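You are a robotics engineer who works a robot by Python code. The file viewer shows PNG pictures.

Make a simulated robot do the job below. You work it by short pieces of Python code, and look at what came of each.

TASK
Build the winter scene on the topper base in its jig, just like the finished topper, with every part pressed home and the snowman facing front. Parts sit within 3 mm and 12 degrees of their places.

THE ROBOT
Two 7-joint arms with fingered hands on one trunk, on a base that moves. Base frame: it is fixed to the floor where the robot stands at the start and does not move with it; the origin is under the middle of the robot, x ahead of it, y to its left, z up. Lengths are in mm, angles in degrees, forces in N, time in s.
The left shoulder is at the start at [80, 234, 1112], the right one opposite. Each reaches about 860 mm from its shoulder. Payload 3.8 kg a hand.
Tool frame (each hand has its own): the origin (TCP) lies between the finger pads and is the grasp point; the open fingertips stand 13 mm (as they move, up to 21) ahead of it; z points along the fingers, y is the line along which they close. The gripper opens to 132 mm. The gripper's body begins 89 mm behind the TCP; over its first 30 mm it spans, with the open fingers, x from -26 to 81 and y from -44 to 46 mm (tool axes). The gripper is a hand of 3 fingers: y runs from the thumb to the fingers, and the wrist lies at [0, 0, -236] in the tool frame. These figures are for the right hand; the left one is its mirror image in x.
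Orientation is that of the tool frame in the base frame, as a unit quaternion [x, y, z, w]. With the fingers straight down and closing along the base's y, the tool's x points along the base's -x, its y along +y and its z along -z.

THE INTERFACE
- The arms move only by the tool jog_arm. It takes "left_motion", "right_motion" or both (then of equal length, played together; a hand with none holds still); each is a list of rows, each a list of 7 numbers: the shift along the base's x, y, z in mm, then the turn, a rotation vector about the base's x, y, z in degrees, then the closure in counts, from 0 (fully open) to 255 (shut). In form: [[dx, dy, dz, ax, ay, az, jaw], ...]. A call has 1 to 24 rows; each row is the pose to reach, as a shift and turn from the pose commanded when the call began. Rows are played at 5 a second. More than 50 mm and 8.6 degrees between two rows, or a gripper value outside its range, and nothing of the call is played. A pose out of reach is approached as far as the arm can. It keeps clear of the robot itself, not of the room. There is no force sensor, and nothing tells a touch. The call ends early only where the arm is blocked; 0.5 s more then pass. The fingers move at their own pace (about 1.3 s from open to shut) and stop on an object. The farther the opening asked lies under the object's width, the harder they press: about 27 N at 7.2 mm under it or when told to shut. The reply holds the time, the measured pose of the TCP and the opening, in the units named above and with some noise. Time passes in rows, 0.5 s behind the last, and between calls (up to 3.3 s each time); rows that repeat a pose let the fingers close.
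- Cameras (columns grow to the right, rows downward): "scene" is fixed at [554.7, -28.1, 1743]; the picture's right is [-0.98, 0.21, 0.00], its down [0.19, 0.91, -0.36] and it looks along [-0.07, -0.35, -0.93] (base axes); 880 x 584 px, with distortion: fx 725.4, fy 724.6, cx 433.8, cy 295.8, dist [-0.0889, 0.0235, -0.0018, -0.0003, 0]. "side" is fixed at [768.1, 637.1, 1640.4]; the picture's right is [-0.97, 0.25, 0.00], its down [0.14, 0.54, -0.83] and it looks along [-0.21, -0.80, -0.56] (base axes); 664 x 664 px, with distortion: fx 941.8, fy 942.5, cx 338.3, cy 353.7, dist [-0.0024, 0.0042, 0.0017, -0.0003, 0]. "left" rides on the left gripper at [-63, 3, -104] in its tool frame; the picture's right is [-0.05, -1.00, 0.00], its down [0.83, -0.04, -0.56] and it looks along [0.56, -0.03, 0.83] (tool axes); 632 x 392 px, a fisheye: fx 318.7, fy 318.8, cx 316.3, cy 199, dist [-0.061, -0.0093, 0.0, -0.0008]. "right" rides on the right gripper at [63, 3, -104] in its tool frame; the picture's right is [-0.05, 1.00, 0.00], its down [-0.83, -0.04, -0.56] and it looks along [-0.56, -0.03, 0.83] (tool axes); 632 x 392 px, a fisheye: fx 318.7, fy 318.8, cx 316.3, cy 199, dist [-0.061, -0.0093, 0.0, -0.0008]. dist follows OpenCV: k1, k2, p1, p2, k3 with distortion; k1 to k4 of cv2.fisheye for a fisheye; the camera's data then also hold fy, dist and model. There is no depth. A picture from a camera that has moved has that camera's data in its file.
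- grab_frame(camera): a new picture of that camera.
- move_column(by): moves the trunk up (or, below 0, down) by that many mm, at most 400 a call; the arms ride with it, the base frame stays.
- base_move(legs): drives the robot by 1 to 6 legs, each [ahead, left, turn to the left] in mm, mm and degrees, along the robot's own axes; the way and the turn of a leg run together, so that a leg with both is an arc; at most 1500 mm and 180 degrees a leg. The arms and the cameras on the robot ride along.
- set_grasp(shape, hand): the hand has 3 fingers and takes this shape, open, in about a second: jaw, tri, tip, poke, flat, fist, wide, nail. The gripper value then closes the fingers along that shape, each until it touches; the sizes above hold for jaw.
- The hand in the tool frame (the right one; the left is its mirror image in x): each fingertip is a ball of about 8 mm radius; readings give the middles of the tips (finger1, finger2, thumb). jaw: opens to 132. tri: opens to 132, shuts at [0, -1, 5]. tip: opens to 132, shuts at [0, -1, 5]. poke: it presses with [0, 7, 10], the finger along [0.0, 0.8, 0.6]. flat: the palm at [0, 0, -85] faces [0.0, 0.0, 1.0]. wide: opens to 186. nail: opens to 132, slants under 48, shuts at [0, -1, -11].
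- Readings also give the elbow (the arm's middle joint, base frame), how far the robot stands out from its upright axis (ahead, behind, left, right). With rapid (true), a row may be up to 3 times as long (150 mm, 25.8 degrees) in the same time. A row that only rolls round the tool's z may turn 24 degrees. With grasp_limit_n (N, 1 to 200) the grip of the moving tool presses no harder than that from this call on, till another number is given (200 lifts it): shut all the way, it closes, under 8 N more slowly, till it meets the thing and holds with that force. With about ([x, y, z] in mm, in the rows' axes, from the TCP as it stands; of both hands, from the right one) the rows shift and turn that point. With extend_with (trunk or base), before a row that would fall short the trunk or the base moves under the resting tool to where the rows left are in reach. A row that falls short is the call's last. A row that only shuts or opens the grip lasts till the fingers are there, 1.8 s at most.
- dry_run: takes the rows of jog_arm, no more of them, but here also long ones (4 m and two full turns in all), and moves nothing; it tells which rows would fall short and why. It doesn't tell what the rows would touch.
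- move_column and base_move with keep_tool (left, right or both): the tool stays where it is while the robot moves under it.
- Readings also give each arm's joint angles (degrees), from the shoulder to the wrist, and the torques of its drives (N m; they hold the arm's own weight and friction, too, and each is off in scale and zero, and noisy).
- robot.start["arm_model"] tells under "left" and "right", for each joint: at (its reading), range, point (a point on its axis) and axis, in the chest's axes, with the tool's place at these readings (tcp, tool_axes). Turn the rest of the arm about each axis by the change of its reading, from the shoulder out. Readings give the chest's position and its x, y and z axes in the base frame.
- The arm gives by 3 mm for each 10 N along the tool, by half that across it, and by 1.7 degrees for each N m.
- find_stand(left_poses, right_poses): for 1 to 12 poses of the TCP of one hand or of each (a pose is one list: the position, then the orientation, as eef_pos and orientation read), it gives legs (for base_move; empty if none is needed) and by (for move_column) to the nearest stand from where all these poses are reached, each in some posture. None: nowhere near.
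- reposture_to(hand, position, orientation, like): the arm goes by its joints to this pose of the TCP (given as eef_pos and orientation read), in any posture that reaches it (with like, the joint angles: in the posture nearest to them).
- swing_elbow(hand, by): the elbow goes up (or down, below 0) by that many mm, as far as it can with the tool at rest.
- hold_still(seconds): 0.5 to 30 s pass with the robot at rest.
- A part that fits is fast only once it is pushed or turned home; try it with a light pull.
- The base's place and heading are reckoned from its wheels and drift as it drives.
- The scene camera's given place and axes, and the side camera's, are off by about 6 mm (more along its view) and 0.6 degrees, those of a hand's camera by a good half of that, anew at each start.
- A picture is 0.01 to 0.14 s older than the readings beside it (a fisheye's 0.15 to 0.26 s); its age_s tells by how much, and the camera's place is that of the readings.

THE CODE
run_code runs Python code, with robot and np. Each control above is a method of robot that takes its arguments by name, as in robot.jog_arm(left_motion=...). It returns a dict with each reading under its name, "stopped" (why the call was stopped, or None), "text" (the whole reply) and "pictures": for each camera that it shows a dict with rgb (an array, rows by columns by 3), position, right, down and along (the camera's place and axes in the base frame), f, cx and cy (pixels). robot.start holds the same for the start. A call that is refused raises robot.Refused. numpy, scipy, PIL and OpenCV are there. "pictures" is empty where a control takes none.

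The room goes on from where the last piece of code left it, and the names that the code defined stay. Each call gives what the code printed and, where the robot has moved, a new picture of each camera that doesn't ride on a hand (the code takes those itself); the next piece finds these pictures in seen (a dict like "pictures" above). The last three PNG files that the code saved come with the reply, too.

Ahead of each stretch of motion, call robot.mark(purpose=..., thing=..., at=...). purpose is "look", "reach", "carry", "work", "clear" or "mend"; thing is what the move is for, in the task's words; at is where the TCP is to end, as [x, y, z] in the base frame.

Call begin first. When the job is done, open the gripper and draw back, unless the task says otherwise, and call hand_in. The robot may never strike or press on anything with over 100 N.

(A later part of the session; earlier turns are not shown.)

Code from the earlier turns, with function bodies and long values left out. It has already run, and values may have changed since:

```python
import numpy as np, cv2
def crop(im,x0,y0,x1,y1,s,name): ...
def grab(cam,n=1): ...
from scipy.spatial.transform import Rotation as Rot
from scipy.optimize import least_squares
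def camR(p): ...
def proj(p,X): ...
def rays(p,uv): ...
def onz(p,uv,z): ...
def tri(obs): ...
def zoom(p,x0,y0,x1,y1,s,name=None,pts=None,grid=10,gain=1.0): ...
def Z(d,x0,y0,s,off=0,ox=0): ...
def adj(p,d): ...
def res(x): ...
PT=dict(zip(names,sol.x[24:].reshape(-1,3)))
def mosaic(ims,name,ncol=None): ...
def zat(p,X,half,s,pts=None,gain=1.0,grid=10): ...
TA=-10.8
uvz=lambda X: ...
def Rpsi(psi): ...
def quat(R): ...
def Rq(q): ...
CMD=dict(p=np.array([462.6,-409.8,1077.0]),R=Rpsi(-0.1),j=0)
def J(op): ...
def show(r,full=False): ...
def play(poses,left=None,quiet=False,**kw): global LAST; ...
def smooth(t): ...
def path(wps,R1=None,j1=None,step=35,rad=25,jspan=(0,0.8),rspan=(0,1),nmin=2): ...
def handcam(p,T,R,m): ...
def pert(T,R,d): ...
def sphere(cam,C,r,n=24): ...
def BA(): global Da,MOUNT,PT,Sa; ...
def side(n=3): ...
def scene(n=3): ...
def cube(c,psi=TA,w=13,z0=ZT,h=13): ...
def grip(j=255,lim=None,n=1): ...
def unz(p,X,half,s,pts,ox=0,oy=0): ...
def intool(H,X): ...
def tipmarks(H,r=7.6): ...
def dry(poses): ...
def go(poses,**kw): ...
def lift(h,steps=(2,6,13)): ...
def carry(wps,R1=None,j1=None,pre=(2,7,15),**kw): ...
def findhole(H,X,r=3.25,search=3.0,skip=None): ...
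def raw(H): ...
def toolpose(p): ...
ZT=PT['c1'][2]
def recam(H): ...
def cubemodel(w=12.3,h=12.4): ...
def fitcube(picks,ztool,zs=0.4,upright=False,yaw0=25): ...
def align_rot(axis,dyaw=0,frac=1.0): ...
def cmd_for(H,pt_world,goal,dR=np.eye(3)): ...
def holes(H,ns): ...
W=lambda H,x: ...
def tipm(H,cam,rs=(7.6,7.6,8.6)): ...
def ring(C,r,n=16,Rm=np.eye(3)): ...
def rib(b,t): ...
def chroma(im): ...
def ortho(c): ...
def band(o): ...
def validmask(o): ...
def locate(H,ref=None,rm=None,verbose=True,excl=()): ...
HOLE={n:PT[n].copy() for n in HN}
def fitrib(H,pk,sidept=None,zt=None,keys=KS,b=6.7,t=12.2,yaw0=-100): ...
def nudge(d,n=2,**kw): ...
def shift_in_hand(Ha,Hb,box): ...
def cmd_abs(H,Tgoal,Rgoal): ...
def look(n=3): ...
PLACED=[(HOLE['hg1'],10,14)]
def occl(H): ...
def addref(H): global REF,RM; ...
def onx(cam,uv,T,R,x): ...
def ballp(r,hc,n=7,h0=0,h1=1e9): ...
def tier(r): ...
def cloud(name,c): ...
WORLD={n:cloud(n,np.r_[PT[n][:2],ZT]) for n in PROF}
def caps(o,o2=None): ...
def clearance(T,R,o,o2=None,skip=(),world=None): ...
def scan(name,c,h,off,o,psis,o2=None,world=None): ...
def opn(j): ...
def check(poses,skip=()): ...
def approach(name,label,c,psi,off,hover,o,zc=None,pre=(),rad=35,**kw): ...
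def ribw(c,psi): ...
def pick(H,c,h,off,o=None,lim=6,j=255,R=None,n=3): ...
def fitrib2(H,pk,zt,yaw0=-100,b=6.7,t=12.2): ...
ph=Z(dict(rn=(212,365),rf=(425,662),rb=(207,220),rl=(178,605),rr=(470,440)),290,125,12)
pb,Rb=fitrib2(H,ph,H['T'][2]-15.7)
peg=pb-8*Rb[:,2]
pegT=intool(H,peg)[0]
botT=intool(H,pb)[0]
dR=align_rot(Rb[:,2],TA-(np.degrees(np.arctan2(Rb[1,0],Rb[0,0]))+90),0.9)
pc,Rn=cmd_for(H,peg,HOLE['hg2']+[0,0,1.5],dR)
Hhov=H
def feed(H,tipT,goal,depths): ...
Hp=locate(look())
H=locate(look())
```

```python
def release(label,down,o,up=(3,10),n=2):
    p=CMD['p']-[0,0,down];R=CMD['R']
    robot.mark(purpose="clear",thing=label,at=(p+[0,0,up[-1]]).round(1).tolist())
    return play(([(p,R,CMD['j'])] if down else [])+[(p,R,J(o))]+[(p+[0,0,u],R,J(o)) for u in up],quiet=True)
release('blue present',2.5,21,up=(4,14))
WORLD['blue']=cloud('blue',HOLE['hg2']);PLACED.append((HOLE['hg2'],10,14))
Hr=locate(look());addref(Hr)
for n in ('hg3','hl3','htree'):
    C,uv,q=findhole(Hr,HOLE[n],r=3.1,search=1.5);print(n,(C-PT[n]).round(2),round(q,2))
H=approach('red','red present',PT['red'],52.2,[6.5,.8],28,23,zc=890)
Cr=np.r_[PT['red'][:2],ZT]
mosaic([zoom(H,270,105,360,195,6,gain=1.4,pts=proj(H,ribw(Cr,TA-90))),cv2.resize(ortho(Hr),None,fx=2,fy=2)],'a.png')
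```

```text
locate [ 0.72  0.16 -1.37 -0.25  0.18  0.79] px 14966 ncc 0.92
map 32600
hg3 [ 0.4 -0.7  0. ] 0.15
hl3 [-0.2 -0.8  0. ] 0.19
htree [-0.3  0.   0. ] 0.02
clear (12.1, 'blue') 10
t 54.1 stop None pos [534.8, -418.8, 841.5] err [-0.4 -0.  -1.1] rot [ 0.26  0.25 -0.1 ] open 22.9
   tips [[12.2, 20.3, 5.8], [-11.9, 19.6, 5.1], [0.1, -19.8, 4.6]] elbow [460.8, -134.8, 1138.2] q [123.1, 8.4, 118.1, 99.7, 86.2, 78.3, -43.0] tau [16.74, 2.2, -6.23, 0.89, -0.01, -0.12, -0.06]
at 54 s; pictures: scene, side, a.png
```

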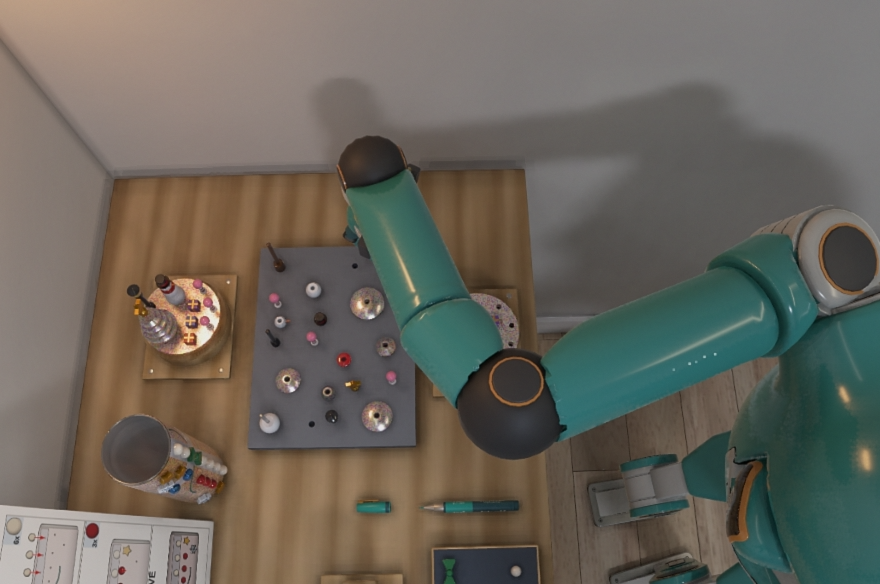

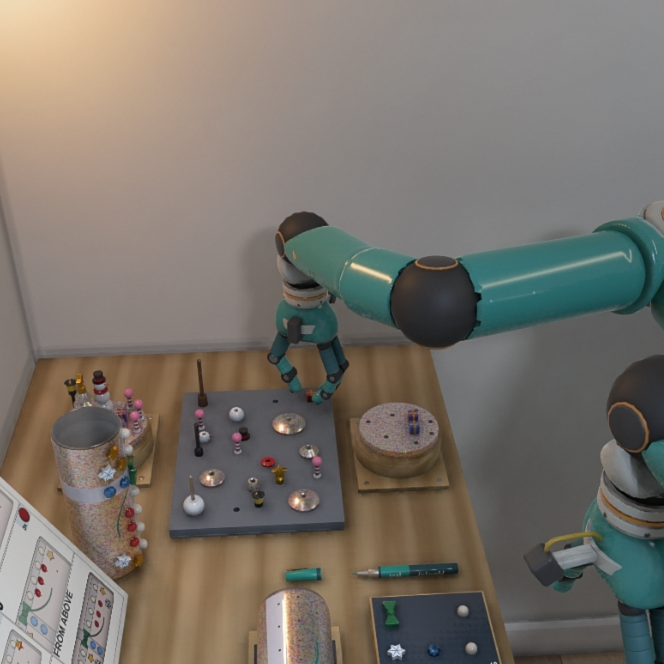

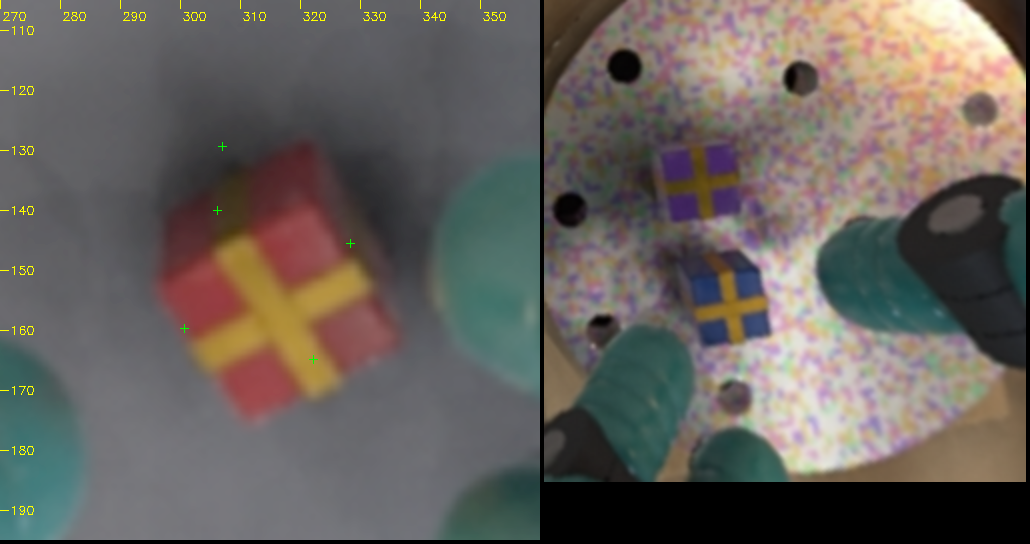

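```python
for n in ('hg3','hl3','hlamp'):
    C,uv,q=findhole(Hr,PT[n],r=3.1,search=1.5);print(n,(C-PT[n]).round(2),round(q,2));HOLE[n]=C
cr=onz(H,[270+279/6,105+317/6],ZT+12.2)[0];print(cr,PT['red'])
Hg=pick(H,cr,15.8,[6.5,0.8]);Hh=look()
WORLD.pop('red')
Rp=Rpsi(90+TA-29.5);tgt=HOLE['hg3']+[0,0,15.6+20]-Rp@[6.5,0.8,0]
robot.mark(purpose="carry",thing="red present",at=(tgt-[0,0,20]).round(1).tolist())
ps=carry([np.r_[CMD['p'][:2],902],np.r_[tgt[:2],902],tgt],Rp,pre=(2,7),rad=30,rspan=(0.15,0.95));print(check(ps))
go(ps)
H=locate(look())
mosaic([zoom(Hg,290,125,345,192,9,gain=1.4),zoom(H,290,125,345,192,12,gain=1.6,pts=proj(H,ring(HOLE['hg3'],3.1,8)))],'a.png')
```

```text
hg3 [ 0.4 -0.7  0. ] 0.15
hl3 [-0.2 -0.8  0. ] 0.19
hlamp [ 0.  -0.8  0. ] 0.13
[ 531.4398231  -420.93859783  826.80379468] [ 530.54699215 -423.40101886  827.83578336]
t 55.9 stop None pos [535.2, -417.0, 830.7] err [-0.7 -0.7  0.3] rot [0.21 0.36 0.01] open 4.8
   tips [[11.2, 12.2, 5.6], [-12.7, 8.6, 4.7], [-0.2, -12.9, 4.3]] elbow [460.6, -134.8, 1129.6] q [122.2, 7.9, 118.9, 99.9, 87.3, 77.5, -43.0] tau [15.66, 2.35, -5.85, 0.93, 0.14, -0.1, -0.02]
(17.1, 'blue')
t 59.2 stop None pos [432.0, -253.1, 884.0] err [-1.2 -0.7  0.3] rot [0.  0.  0.1] open 4.9
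   tips [[11.2, 12.2, 5.6], [-12.0, 3.2, 2.8], [-0.2, -10.6, 3.6]] elbow [357.0, 30.8, 1169.0] q [142.9, -22.8, 124.6, 135.4, 86.2, 80.0, -40.8] tau [11.95, 4.17, -5.36, 0.78, 0.1, -0.1, -0.07]
locate [-0.1   0.14 -0.7  -0.12  0.03  0.69] px 21281 ncc 0.89
at 59 s; pictures: scene, side, a.png
```

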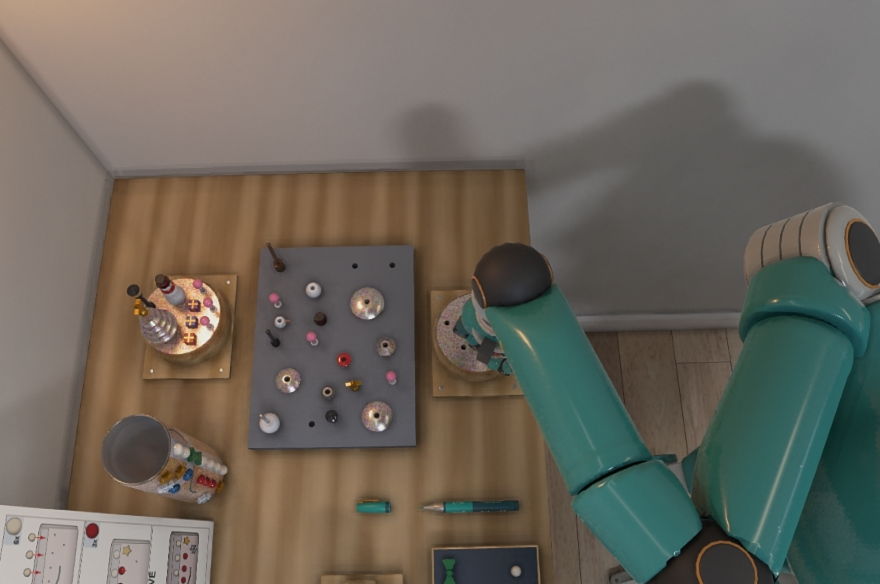

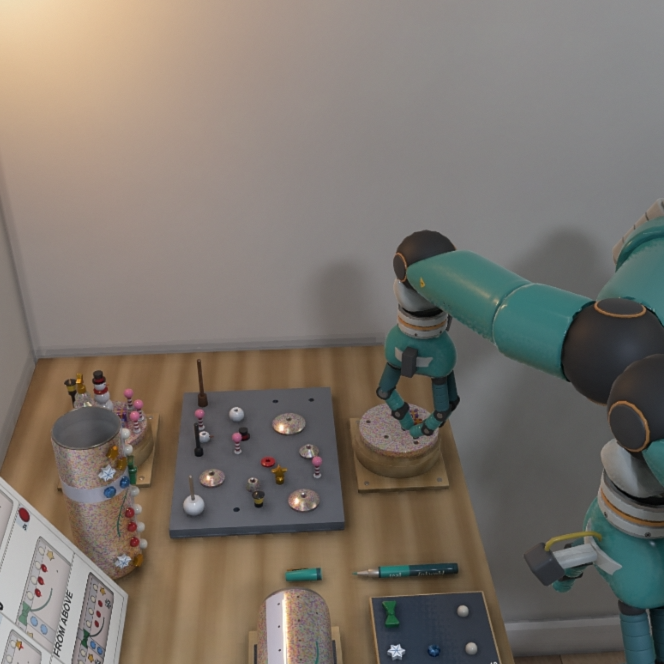

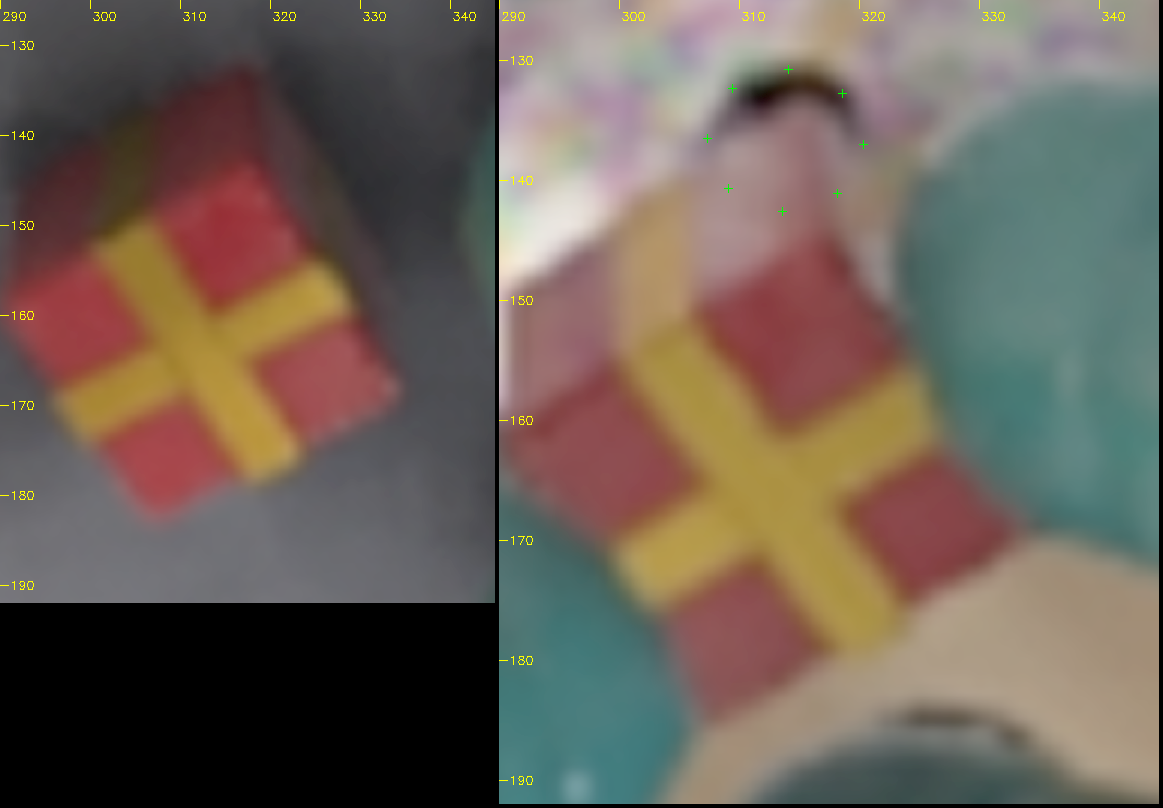

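```python
ph=Z(dict(rn=(158,338),rf=(371,645),rb=(156,198),rl=(139,578),rr=(426,405)),290,125,12)
print(Hg['T'][2]-ZT)
pb,Rb=fitrib2(H,ph,H['T'][2]-15.9)
peg=pb-8*Rb[:,2];pegT=intool(H,peg)[0];botT=intool(H,pb)[0]
dR=align_rot(Rb[:,2],TA-(np.degrees(np.arctan2(Rb[1,0],Rb[0,0]))+90),0.9)
hn='hg3'
pc,Rn=cmd_for(H,peg,HOLE[hn]+[0,0,1.7],dR);Hhov=H
go(path([pc],Rn,step=5,nmin=4))
def status(H,T_,hn): print('tip-hole',(W(H,T_)-HOLE[hn]).round(2),shift_in_hand(Hhov,H,(304,158,324,178)),shift_in_hand(Hhov,H,(297,143,309,158)))
H=locate(look());status(H,pegT,hn)
feed(H,pegT,HOLE[hn],(0,1,2.5,4))
H=locate(look());status(H,pegT,hn)
```

```text
15.243628427642648
bottom [ 428.81 -257.53  867.76] yaw -10.5 axis [-0.054  0.015  0.998] peg8 [ 429.24 -257.65  859.77] res 1.9
t 60.1 stop None pos [432.8, -252.4, 873.9] err [-0.8 -0.4  0.4] rot [-0.38 -0.08  0.12] open 4.9
   tips [[11.2, 12.2, 5.6], [-12.0, 3.2, 2.8], [-0.2, -10.6, 3.6]] elbow [360.7, 27.5, 1162.6] q [141.2, -22.2, 125.1, 133.0, 85.0, 80.4, -38.8] tau [12.62, 4.18, -5.08, 1.14, -0.03, 0.05, -0.11]
locate [ 0.88  0.01  0.83 -0.25 -0.19  0.63] px 20177 ncc 0.89
tip-hole [ 1.07 -0.34  2.86] (np.float64(0.0), np.float64(-0.125), 0.97) (np.float64(0.125), np.float64(0.125), 0.99)
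t 61.2 stop None pos [433.3, -252.3, 870.5] err [ 0.8 -0.7  1. ] rot [-0.18 -0.24  0.12] open 4.9
   tips [[11.2, 12.2, 5.6], [-12.0, 3.2, 2.8], [-0.2, -10.6, 3.6]] elbow [362.5, 28.7, 1157.6] q [140.8, -22.4, 125.5, 133.1, 85.9, 80.2, -39.0] tau [12.29, 3.1, -5.11, 1.13, -0.01, -0.17, -0.05]
locate [-0.48  0.41  0.27 -0.2   0.07  0.77] px 19352 ncc 0.88
tip-hole [ 0.33  0.24 -1.43] (np.float64(0.25), np.float64(-0.125), 0.96) (np.float64(0.375), np.float64(-0.125), 0.99)
at 61 s; pictures: scene, side
```

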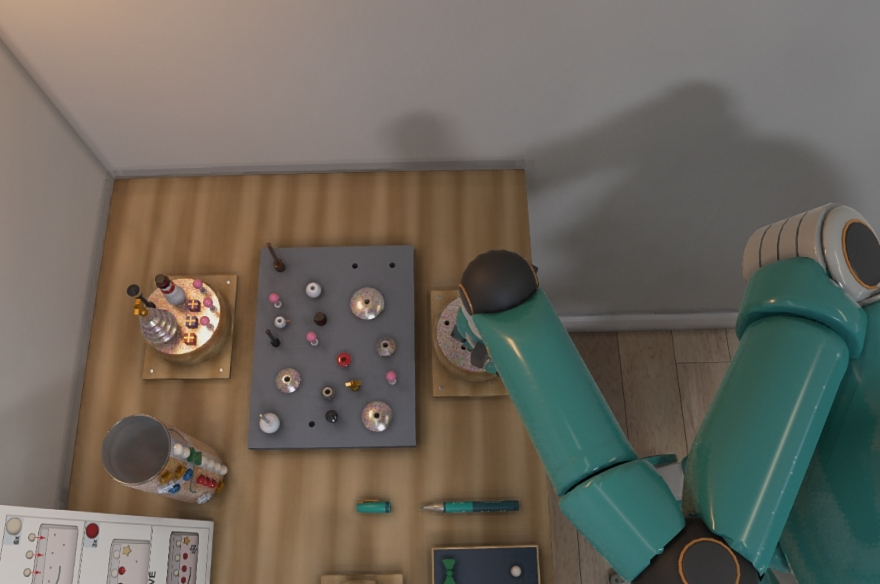

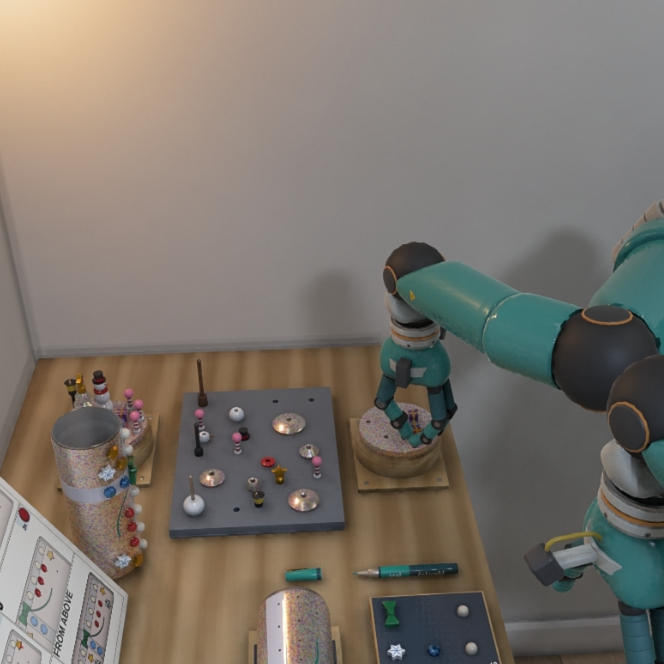

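```python
robot.mark(purpose="work",thing="red present",at=(CMD['p']-[0,0,6.5]).round(1).tolist())
feed(H,pegT,HOLE[hn],(2,4,6,8,9.7))
Hp=locate(look());status(Hp,botT,hn)
nudge([0,0,6.3],3)
H=locate(look());status(H,botT,hn)
mosaic([zoom(c,280,100,350,200,5,gain=1.6,pts=proj(c,ribw(HOLE[hn],TA-90))) for c in (Hp,H)],'a.png')
```

```text
t 62.4 stop None pos [433.1, -251.0, 863.5] err [0.9 0.9 3.7] rot [-0.23 -0.39  0.12] open 5.1
   tips [[11.2, 12.2, 5.6], [-12.0, 3.2, 2.8], [0.2, -10.9, 3.1]] elbow [366.9, 28.6, 1158.0] q [139.8, -22.6, 126.0, 133.1, 87.3, 79.7, -39.2] tau [9.33, 4.06, -4.04, 1.4, -0.3, -0.35, -0.09]
locate [ 0.03 -0.3  -0.98 -0.21 -0.01  0.42] px 18238 ncc 0.87
tip-hole [ 0.44  0.56 -1.25] (np.float64(0.375), np.float64(0.75), 0.96) (np.float64(0.75), np.float64(0.375), 0.97)
t 63.4 stop None pos [430.5, -251.7, 866.1] err [-1.7  0.2 -0. ] rot [-0.22 -0.14  0.12] open 4.8
   tips [[11.2, 12.2, 5.6], [-12.0, 3.2, 2.8], [-0.3, -11.5, 4.7]] elbow [363.2, 29.1, 1156.5] q [140.2, -22.5, 125.6, 133.3, 86.6, 80.1, -39.3] tau [13.21, 3.6, -5.63, 1.3, -0.17, 0.07, 0.02]
locate [ 1.69 -0.09 -2.05 -0.52  0.16 -0.96] px 17810 ncc 0.86
tip-hole [ 0.64  0.59 -0.37] (np.float64(0.375), np.float64(-0.25), 0.95) (np.float64(0.25), np.float64(-0.25), 0.97)
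at 63 s; pictures: scene, side, a.png
```

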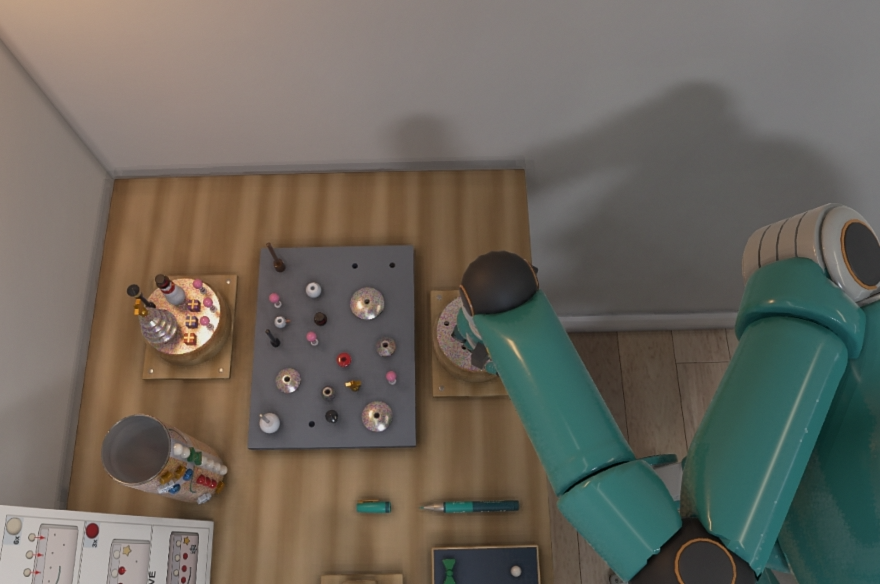

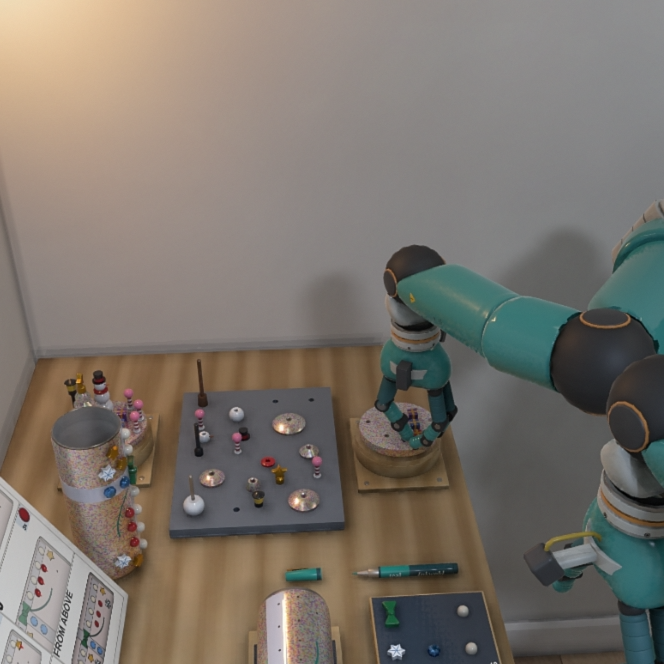

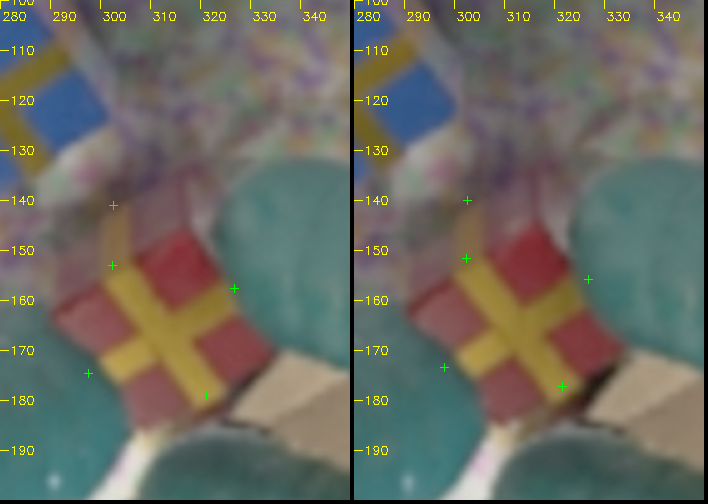

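```python
WORLD['red']=cloud('red',HOLE['hg3']);PLACED.append((HOLE['hg3'],10,14))
SEAT=dict(trunk=('htree',0),T1=('htree',14),T2=('htree',26),T3=('htree',38),T4=('htree',50),T5=('htree',62),star=('htree',73),sball=('hsnow',0),mid=('hsnow',23.5),scarf=('hsnow',39.5),head=('hsnow',44),hat=('hsnow',56),post=('hlamp',0),lhead=('hlamp',47),lA=('hl1',0),lB=('hl2',0),lC=('hl3',0))
GR=dict(trunk=(16,[6,.8],13),sball=(17.3,[0,1.5],23),post=(15,[6,.8],10),lhead=(17,[6,.8],12),mid=(15,[0,2],17),scarf=(14,[0,2],14),head=(14,[6,.8],15),hat=(15,[6,.8],11),T1=(14,[0,1],44),T2=(14,[0,1],37),T3=(14,[0,1],30),T4=(14,[0,1.5],23),T5=(14,[0,2],15),star=(14,[6,.8],11),lA=(31.5,[6,.8],12),lB=(31.5,[6,.8],12),lC=(31.5,[6,.8],12))
def ranges(vals,ps,thr):
    return ' '.join(f"{p}:{v[0]:.0f}" for p,v in zip(ps,vals) if v[0]>=thr)
def plan(order):
    Wd=dict(WORLD);ps=list(range(-135,181,15))
    for n in order:
        h,off,o=GR[n];c0=np.r_[PT[n][:2],ZT];c1=HOLE[SEAT[n][0]]+[0,0,SEAT[n][1]]
        same=[k for k in SEAT if SEAT[k][0]==SEAT[n][0]]
        a=[];b=[]
        for psi in ps:
            R=Rpsi(psi);d=np.array([0,0,h])-R@np.r_[off,0]
            a.append(min(clearance(c0+d,R,o+9,skip=(n,),world=Wd),clearance(c0+d,R,o,-4 if off[0] else None,skip=(n,),world=Wd)))
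            sk=[k for k in same if Wd.get(k) is not None and Wd[k][0,0]<520]+[n]
            b.append(min(clearance(c1+d,R,o+8,skip=sk,world=Wd),clearance(c1+d,R,o,-4 if off[0] else None,skip=sk,world=Wd)))
        print(n,'\n  pick',ranges(a,ps,3),'\n  place',ranges(b,ps,1.5));Wd[n]=cloud(n,c1)
plan(['trunk','sball','post','lhead','mid','scarf','head','hat','T1','T2','T3','T4','T5','star','lA','lB','lC'])
```

```text
trunk 
  pick -135:19 -120:23 -105:30 -90:36 -75:28 -60:20 -45:12 -30:6 -15:5 0:6 30:4 45:12 60:11 75:10 90:14 105:21 120:20 135:13 150:8 165:7 180:11 
  place -135:2 -120:2 -90:3 -75:6 -60:11 -45:16 -30:22 -15:19 0:14 15:9 30:4 45:2 60:2 165:5 180:7
sball 
  pick -135:23 -120:28 -105:31 -90:29 -75:22 -60:17 -45:13 -30:12 -15:13 0:17 15:22 30:28 45:30 60:26 75:24 90:19 105:15 120:12 135:12 150:15 165:12 180:12 
  place -90:2 -75:8 120:2 180:6
post 
  pick 15:7 30:10 45:9 60:3 90:3 
  place -135:2 -60:2 -45:7 -30:11 -15:5
lhead 
  pick -75:4 -45:3 15:3 30:8 45:13 60:11 75:12 90:10 
  place -135:9 -120:9 -105:5 -90:4 -75:8 -60:13 -45:18 -30:13 -15:5 90:4 105:7 120:4 165:4
mid 
  pick -135:12 -120:6 -45:4 0:4 45:3 60:8 75:8 120:7 135:15 150:10 165:4 
  place -135:5 15:8 30:14 45:14 60:6 180:8
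scarf 
  pick -90:5 -75:9 -60:5 75:5 90:11 105:13 120:11 135:10 150:6 
  place -135:2 15:8 30:16 45:12 60:5 135:3 180:9
head 
  pick -75:4 -60:6 105:5 120:5 
  place -135:8 15:2 30:10 45:7 120:3 165:7 180:16
hat 
  pick -135:12 -120:14 -105:10 -90:9 -75:6 60:5 75:8 90:11 105:4 
  place -135:9 -120:5 -105:3 -90:2 -75:5 -60:2 15:3 30:8 45:7 60:3 105:4 120:8 135:7 150:7 165:12 180:18
T1 
  pick -135:20 -120:29 -105:34 -90:25 -75:23 -60:24 -45:23 -30:16 -15:10 0:8 15:10 30:8 45:12 60:19 75:27 90:35 105:26 120:24 135:30 150:25 165:17 180:11 
  place -120:2 -105:4 -90:3 -75:3 -60:4 60:3 75:3 90:3 105:3
T2 
  pick -105:7 -90:17 -75:17 -60:6 60:8 75:18 90:17 105:6 
  place -105:8 -90:15 -75:15 -60:6 60:8 75:15 90:13 105:6
T3 
  pick -135:12 -120:9 -105:11 -90:16 -75:19 -60:11 -45:6 -30:8 -15:16 0:20 15:14 30:7 45:4 60:7 75:4 90:6 105:8 120:3 135:6 150:3 165:5 180:14 
  place -105:6 -90:12 -75:17 -60:9 60:6 75:14 90:13 105:6
T4 
  pick -135:16 -120:17 -105:14 -90:15 -75:9 -60:8 -45:6 45:6 60:15 75:21 90:19 105:19 120:13 135:12 150:7 
  place -105:3 -90:9 -75:14 -60:12 -45:5 -30:2 -15:3 60:8 75:14 90:14 105:9
T5 
  pick -135:6 -45:4 -30:10 -15:16 0:12 15:8 165:6 180:10 
  place -135:6 -120:5 -105:7 -90:10 -75:14 -60:17 -45:12 -30:10 -15:10 0:6 15:4 30:4 45:7 60:11 75:16 90:17 105:13 120:10 135:9 150:7 165:5 180:6
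star 
  pick -135:11 -120:5 -90:3 -75:10 -60:18 -45:26 -30:33 -15:36 0:33 15:27 30:20 45:12 60:4 150:10 165:17 180:21 
  place -135:15 -120:13 -105:12 -90:14 -75:15 -60:16 -45:17 -30:17 -15:15 0:14 15:14 30:16 45:19 60:23 75:27 90:26 105:23 120:20 135:19 150:18 165:16 180:16
lA 
  pick -135:35 -120:41 -105:48 -90:56 -75:61 -60:57 -45:54 -30:47 -15:39 0:33 15:29 30:29 45:27 60:25 75:27 90:32 105:40 120:43 135:45 150:47 165:40 180:35 
  place -135:2 15:3 30:6 135:6 150:6 165:7 180:9
lB 
  pick -135:64 -120:67 -105:73 -90:83 -75:93 -60:99 -45:99 -30:96 -15:88 0:81 15:74 30:70 45:68 60:67 75:66 90:67 105:71 120:78 135:85 150:87 165:88 180:82 
  place -45:3 -30:3 75:2 105:2 120:8 135:8 150:4
lC 
  pick -135:44 -120:32 -105:23 -90:19 -75:21 -60:28 -45:37 -30:37 -15:22 0:12 15:9 30:15 45:28 60:35 75:27 90:23 105:24 120:20 135:23 150:31 165:39 180:47 
  place 15:3 45:2
at 63 s; pictures: none, as the robot has not moved
```

```python
release('red present',2.5,21,up=(4,14))
Hr=locate(look());addref(Hr)
WORLD['trunk0']=cloud('trunk',np.r_[PT['trunk'][:2],ZT])
R=Rpsi(-50);T=np.r_[PT['trunk'][:2],ZT+30]-R@[6,.8,0]
ps=carry([np.r_[CMD['p'][:2],918],np.r_[T[:2],918],T],R,J(24),pre=(),rad=25,rspan=(0,0.75));print(check(ps,('trunk','trunk0')),check(ps[:-1]),len(ps))
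del WORLD['trunk0']
print([ (np.round(p-T).tolist()) for p,_,_ in ps[-6:]])
```

```text
locate [ 0.83  0.48 -1.51 -0.2  -0.04 -1.15] px 20017 ncc 0.88
map 37679
(9.3, 'red') (9.0, 'trunk0') 20
[[-4.0, 3.0, 65.0], [0.0, 0.0, 44.0], [0.0, 0.0, 26.0], [0.0, 0.0, 12.0], [0.0, 0.0, 3.0], [0.0, 0.0, 0.0]]
at 65 s; pictures: scene, side
```

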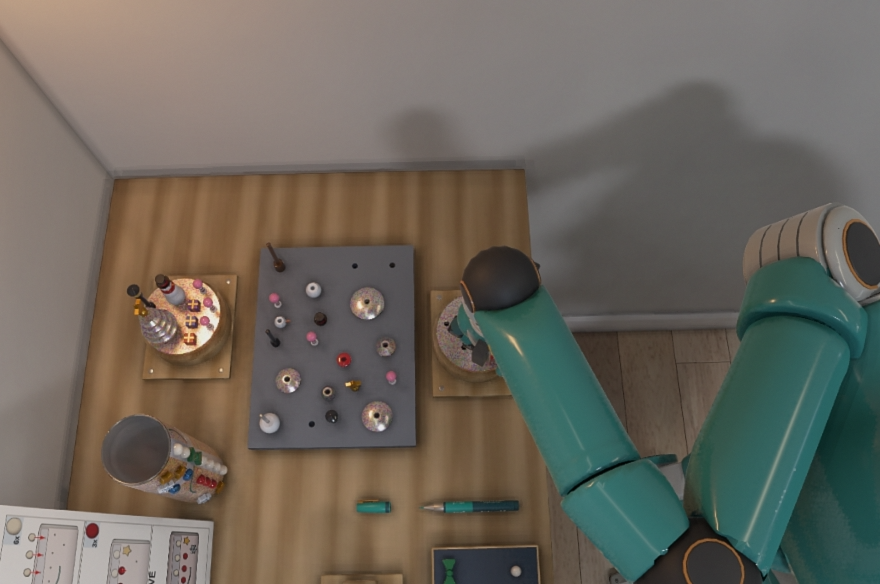

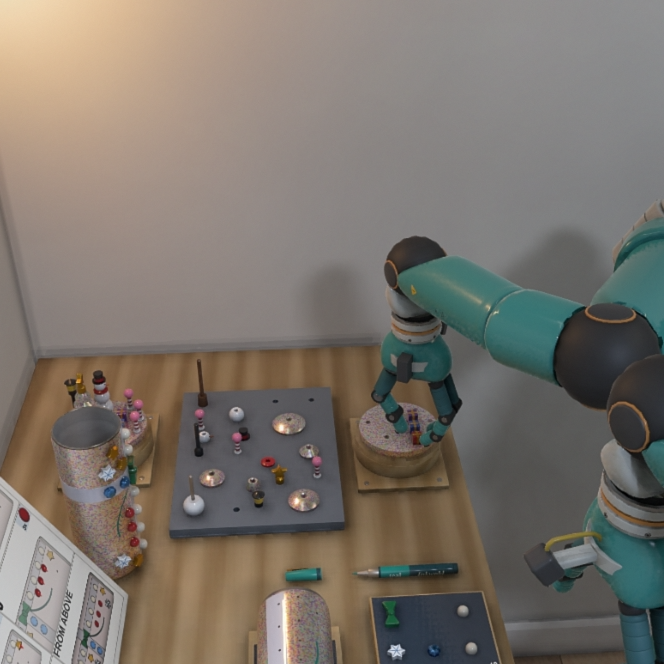

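```python
robot.mark(purpose="reach",thing="tree trunk",at=(T-[0,0,14]).round(1).tolist())
go(ps);H=look()
c=np.r_[PT['trunk'][:2],ZT]
zoom(H,260,100,370,330,4.2,'a.png',gain=1.6,pts=proj(H,np.vstack([ring(c,6.8,8),ring(c+[0,0,15],6.5,8),c+[0,0,77]])),grid=20)
```

```text
t 69.9 stop None pos [686.7, -458.0, 845.6] err [-1.1 -0.1  1. ] rot [ 0.06 -0.15  0.35] open 23.3
   tips [[12.5, 20.0, 5.2], [-12.2, 20.6, 5.3], [-0.7, -20.5, 3.1]] elbow [467.9, -253.3, 1106.2] q [111.4, 27.0, 112.7, 45.2, 85.7, 84.9, 91.5] tau [18.14, 4.03, -4.29, 1.05, 0.04, -0.06, -0.08]
at 70 s; pictures: scene, side, a.png
```

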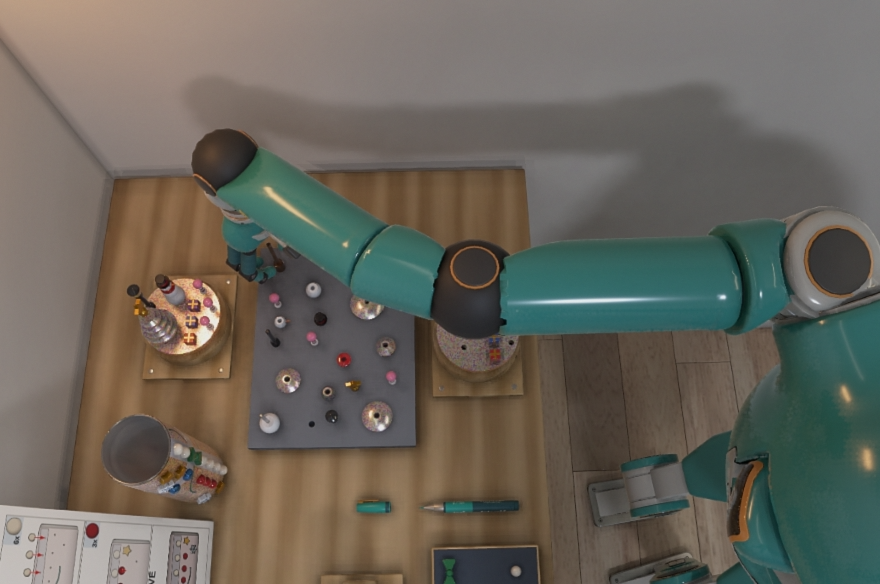

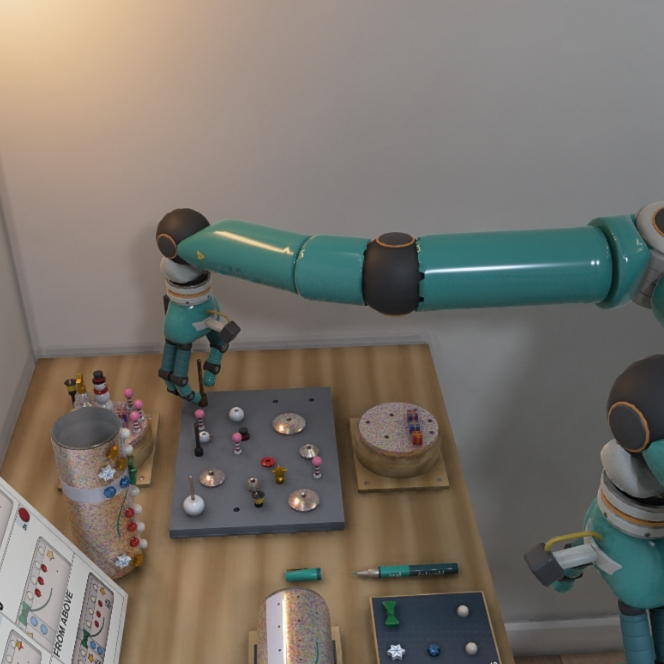

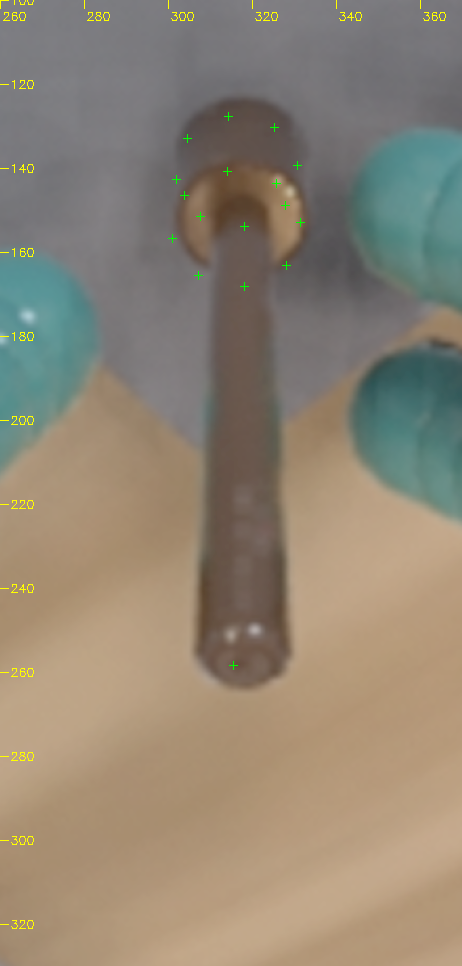

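```python
def axisR(t): return Rot.from_euler('xy',t,degrees=True).as_matrix()
def circres(H,p,R,r,h,uv):
    uv=np.atleast_2d(uv)
    if r==0: return (proj(H,p+R[:,2]*h)-uv).ravel()
    q=proj(H,ring(p+R[:,2]*h,r,180,R));c=q.mean(0);out=[]
    for u in uv:
        i=np.linalg.norm(q-u,axis=1).argmin();t=q[(i+1)%180]-q[i-1];n=np.array([t[1],-t[0]]);n/=np.linalg.norm(n)
        if n@(q[i]-c)<0:n=-n
        out.append((u-q[i])@n)
    return np.array(out)
def fitrev(H,picks,p0,zs=0.4,ts=6,free=(),verbose=True):
    """picks: list of [r,h,uvs]; free: list of (index,'r'|'h') dims to be solved"""
    p0=np.array(p0,float)
    def dims(x):
        P=[list(k) for k in picks]
        for (i,w),v in zip(free,x[5:]): P[i][0 if w=='r' else 1]+=v
        return P
    def f(x):
        R=axisR(x[3:5]);return np.concatenate([circres(H,x[:3],R,*k)/0.3 for k in dims(x)]+[[(x[2]-p0[2])/zs],x[3:5]/ts,x[5:]/1.5])
    s=least_squares(f,np.r_[p0,0,0,np.zeros(len(free))],diff_step=None,x_scale=1.0);R=axisR(s.x[3:5])
    if verbose: print('base',s.x[:3].round(2),'axis',R[:,2].round(3),'res',np.abs(s.fun).max().round(1),[(round(k[0],2),round(k[1],2)) for k in dims(s.x)] if free else '')
    return s.x[:3],R
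def px(x0,y0,s,*pts,ox=0): return np.array([[x0+(a-ox)/s,y0+b/s] for a,b in pts])
z=lambda *p:px(260,100,4.2,*p)
pk=[[6.8,0,z((243,97),(181,135),(304,135))],[6.5,15,z((241,162),(176,215),(307,215))],[0,77,z((243,663))]]
ct,_=fitrev(H,pk,c,zs=0.01,ts=0.05,free=[(0,'r'),(1,'r'),(1,'h'),(2,'h')])
Hg=pick(H,ct,16.5,[5.6,0.8]);Hh=look()
WORLD.pop('trunk')
Rp=Rpsi(-35);tgt=HOLE['htree']+[0,0,16.5+20]-Rp@[5.6,0.8,0]
robot.mark(purpose="carry",thing="tree trunk",at=(tgt-[0,0,20]).round(1).tolist())
ps=carry([np.r_[CMD['p'][:2],900],np.r_[tgt[:2],900],tgt],Rp,pre=(2,7,14),rad=30,rspan=(0.15,0.95));print(check(ps))
go(ps)
H=locate(look())
mosaic([zoom(c_,285,110,350,200,6,gain=1.6,pts=proj(c_,ring(HOLE['htree'],3.1,8)) if c_ is H else None) for c_ in (Hg,Hh,H)]+[zoom(c_,285,255,350,325,6,gain=1.6) for c_ in (Hg,Hh,H)],'a.png',3)
```

```text
base [ 684.18 -451.2   814.6 ] axis [0. 0. 1.] res 0.9 [(np.float64(7.4), 0), (np.float64(6.55), np.float64(16.23)), (0, np.float64(78.3))]
t 72.1 stop None pos [687.8, -457.1, 832.7] err [-0.5 -0.9  1.6] rot [ 0.06 -0.15  0.35] open 5.1
   tips [[12.2, 13.9, 6.1], [-11.7, 6.9, 4.9], [-0.2, -11.0, 3.8]] elbow [468.5, -258.0, 1098.2] q [110.2, 26.7, 113.2, 44.7, 86.3, 83.9, 92.0] tau [18.43, 3.75, -4.58, 0.96, 0.1, 0.01, -0.02]
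(15.6, 'lA')
t 76.2 stop None pos [466.0, -281.6, 886.1] err [-1.2  0.2  1.5] rot [0.07 0.22 0.2 ] open 3.4
   tips [[12.2, 13.9, 6.1], [-12.0, 4.0, 3.1], [-0.1, -9.5, 4.4]] elbow [386.3, 3.0, 1151.6] q [134.5, -18.1, 117.3, 126.9, 86.5, 83.9, 44.9] tau [12.98, 3.8, -5.49, 0.6, 0.07, -0.03, -0.01]
locate [ 0.81 -1.01 -0.93  0.16 -0.02 -1.16] px 20858 ncc 0.9
at 76 s; pictures: scene, side, a.png
```

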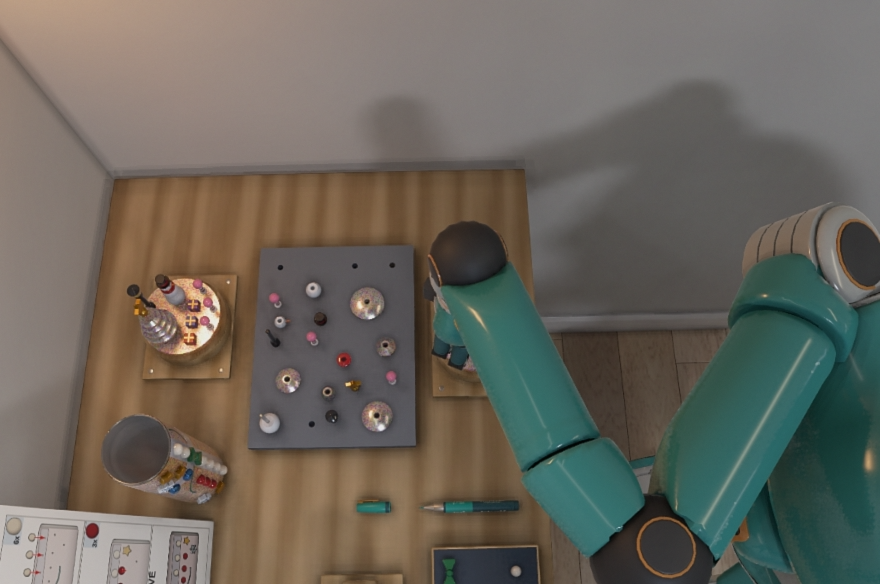

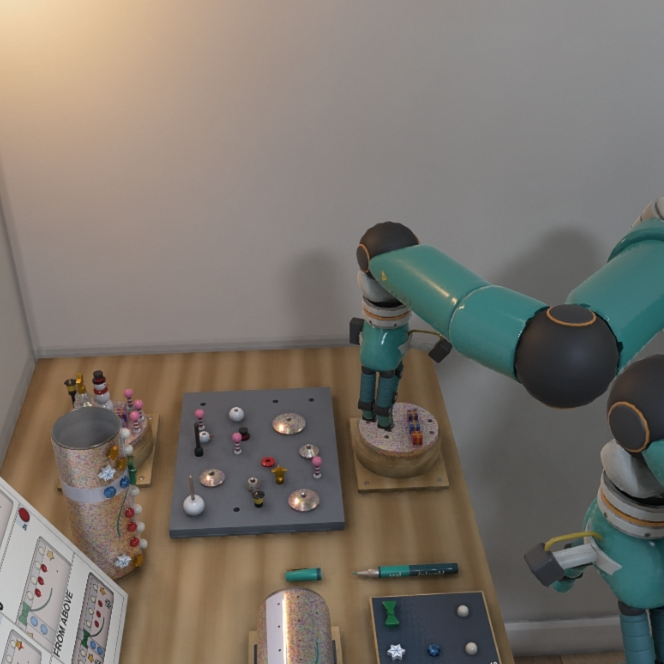

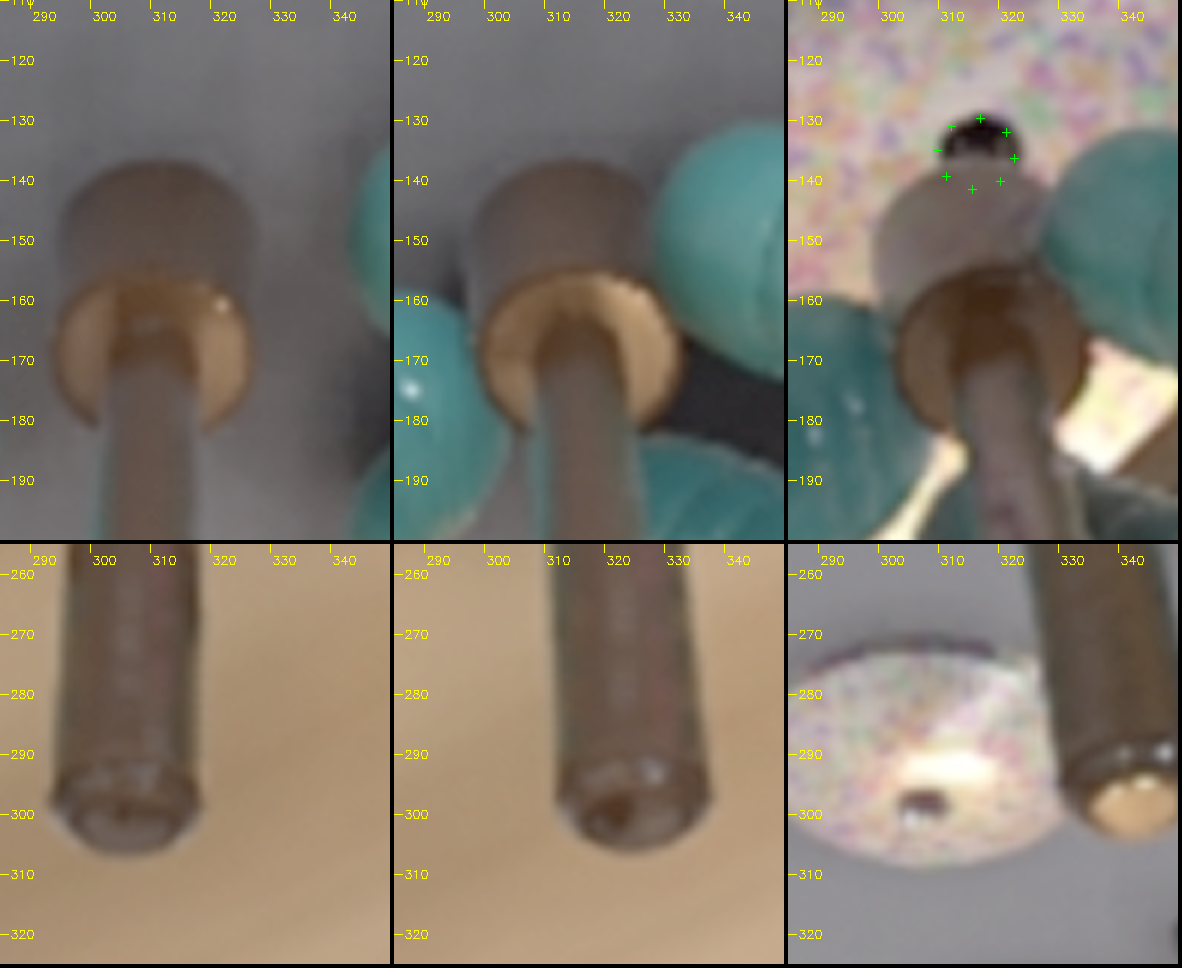

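```python
z=lambda *p,ox=0:px(285,110,6,*p,ox=ox);z2=lambda *p,ox=0:px(285,255,6,*p,ox=ox)
pk=[[7.2,0,z((158,158),(62,228),(257,228))],[6.5,16.2,z((155,277),(53,357),(253,355))],[0,78.3,z2((127,284))]]
fitrev(Hg,pk,ct,zs=0.01,ts=0.05,free=[(0,'r'),(1,'r'),(1,'h'),(2,'h')]);dz=Hg['T'][2]-ZT;print(dz)
hn='htree'
C,_=fitrev(H,[[3.15,0,z((939,150),(1025,150),(982,114),(950,124),(1012,124),ox=788)]],HOLE[hn],zs=0.01,ts=0.05,free=[(0,'r')]);print(C-HOLE[hn])
pk=[[7.1,0,z((873,245),(900,197),(950,170),(1015,175),(1040,197),ox=788)],[6.45,16.2,z((893,350),(995,266),(1090,350),(925,290),(1060,290),ox=788)],[0,78.3,z2((1136,266),ox=788)]]
pb,Rb=fitrev(H,pk,np.r_[HOLE[hn][:2],H['T'][2]-dz])
zoom(H,285,110,360,310,4.5,'a.png',gain=1.6,pts=proj(H,np.vstack([ring(pb,7.1,10,Rb),ring(pb+16.2*Rb[:,2],6.45,10,Rb),pb+78.3*Rb[:,2],ring(C,3.15,8)])),grid=20)
```

```text
base [ 683.62 -452.    814.6 ] axis [0. 0. 1.] res 0.8 [(np.float64(7.17), 0), (np.float64(6.37), np.float64(17.45)), (0, np.float64(79.03))]
17.911207919682624
base [ 463.29 -277.57  848.07] axis [-0. -0.  1.] res 0.6 [(np.float64(3.47), 0)]
[2.34949239e-01 4.10299776e-01 3.50569053e-07]
base [ 462.97 -278.34  867.54] axis [0.047 0.072 0.996] res 3.0
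at 76 s; pictures: a.png
```

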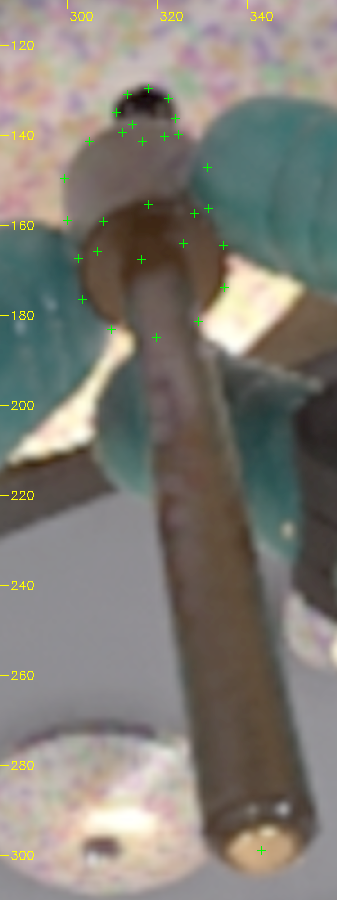

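```python
HOLE[hn]=HOLE[hn]+[0.15,0.25,0]
pb,Rb=fitrev(H,pk,np.r_[HOLE[hn][:2],H['T'][2]-17.3])
peg=pb-8*Rb[:,2];pegT=intool(H,peg)[0];botT=intool(H,pb)[0];Hhov=H
def edge_shift(Ha,Hb,box,s=8,m=8):
    x0,y0,x1,y1=box
    def g(im):
        a=np.log(im.astype(np.float32)+10);a=cv2.resize(a,None,fx=s,fy=s,interpolation=cv2.INTER_CUBIC)
        return np.sqrt(np.sqrt((cv2.Sobel(a,cv2.CV_32F,1,0,ksize=5)**2+cv2.Sobel(a,cv2.CV_32F,0,1,ksize=5)**2).sum(-1)))
    cc=cv2.matchTemplate(g(Hb['rgb'][y0-m:y1+m,x0-m:x1+m]),g(Ha['rgb'][y0:y1,x0:x1]),cv2.TM_CCOEFF_NORMED);iy,ix=np.unravel_index(cc.argmax(),cc.shape)
    return (float(ix/s-m),float(iy/s-m),round(float(cc.max()),2))
BOX=[(304,150,334,178),(331,284,356,306)]
def status(H,T_,goal): print('tip-goal',(W(H,T_)-goal).round(2),[edge_shift(Hhov,H,b) for b in BOX])
pc,Rn=cmd_for(H,peg,HOLE[hn]+[0,0,2.0],align_rot(Rb[:,2]))
go(path([pc],Rn,step=5,nmin=4))
H=locate(look());status(H,pegT,HOLE[hn])
feed(H,pegT,HOLE[hn],(0,1,2.5,4.5))
H=locate(look());status(H,pegT,HOLE[hn])
```

```text
base [ 462.86 -278.24  868.02] axis [0.042 0.075 0.996] res 3.0 
t 77.5 stop None pos [467.2, -282.2, 874.8] err [0.4 0.4 0.4] rot [0.01 0.1  0.17] open 2.8
   tips [[11.6, 12.3, 4.6], [-12.4, 2.7, 2.8], [-0.1, -9.5, 4.4]] elbow [397.8, -8.6, 1153.1] q [133.6, -14.7, 119.1, 128.1, 90.7, 85.3, 40.1] tau [13.2, 3.6, -5.72, 0.79, 0.16, 0.04, -0.04]
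locate [ 0.66 -1.62 -1.35 -0.05 -0.01 -1.19] px 20057 ncc 0.89
tip-goal [ 1.19 -0.21  1.04] [(-1.25, 0.0, 0.67), (-5.625, 2.125, 0.79)]
t 78.5 stop None pos [465.4, -282.8, 869.7] err [-0.2 -0.4 -0.2] rot [-0.11  0.13  0.31] open 2.8
   tips [[11.6, 12.3, 4.6], [-12.4, 2.7, 2.8], [-0.1, -9.5, 4.4]] elbow [400.8, -12.4, 1155.2] q [134.7, -14.3, 120.2, 128.6, 90.5, 84.2, 39.6] tau [13.24, 2.94, -5.32, 1.16, 0.03, 0.06, -0.06]
locate [ 0.79 -0.82  1.25  0.05 -0.06 -1.19] px 18923 ncc 0.89
tip-goal [-0.53 -0.24 -1.68] [(-1.25, -0.125, 0.77), (-8.0, -1.875, 0.72)]
at 79 s; pictures: scene, side
```

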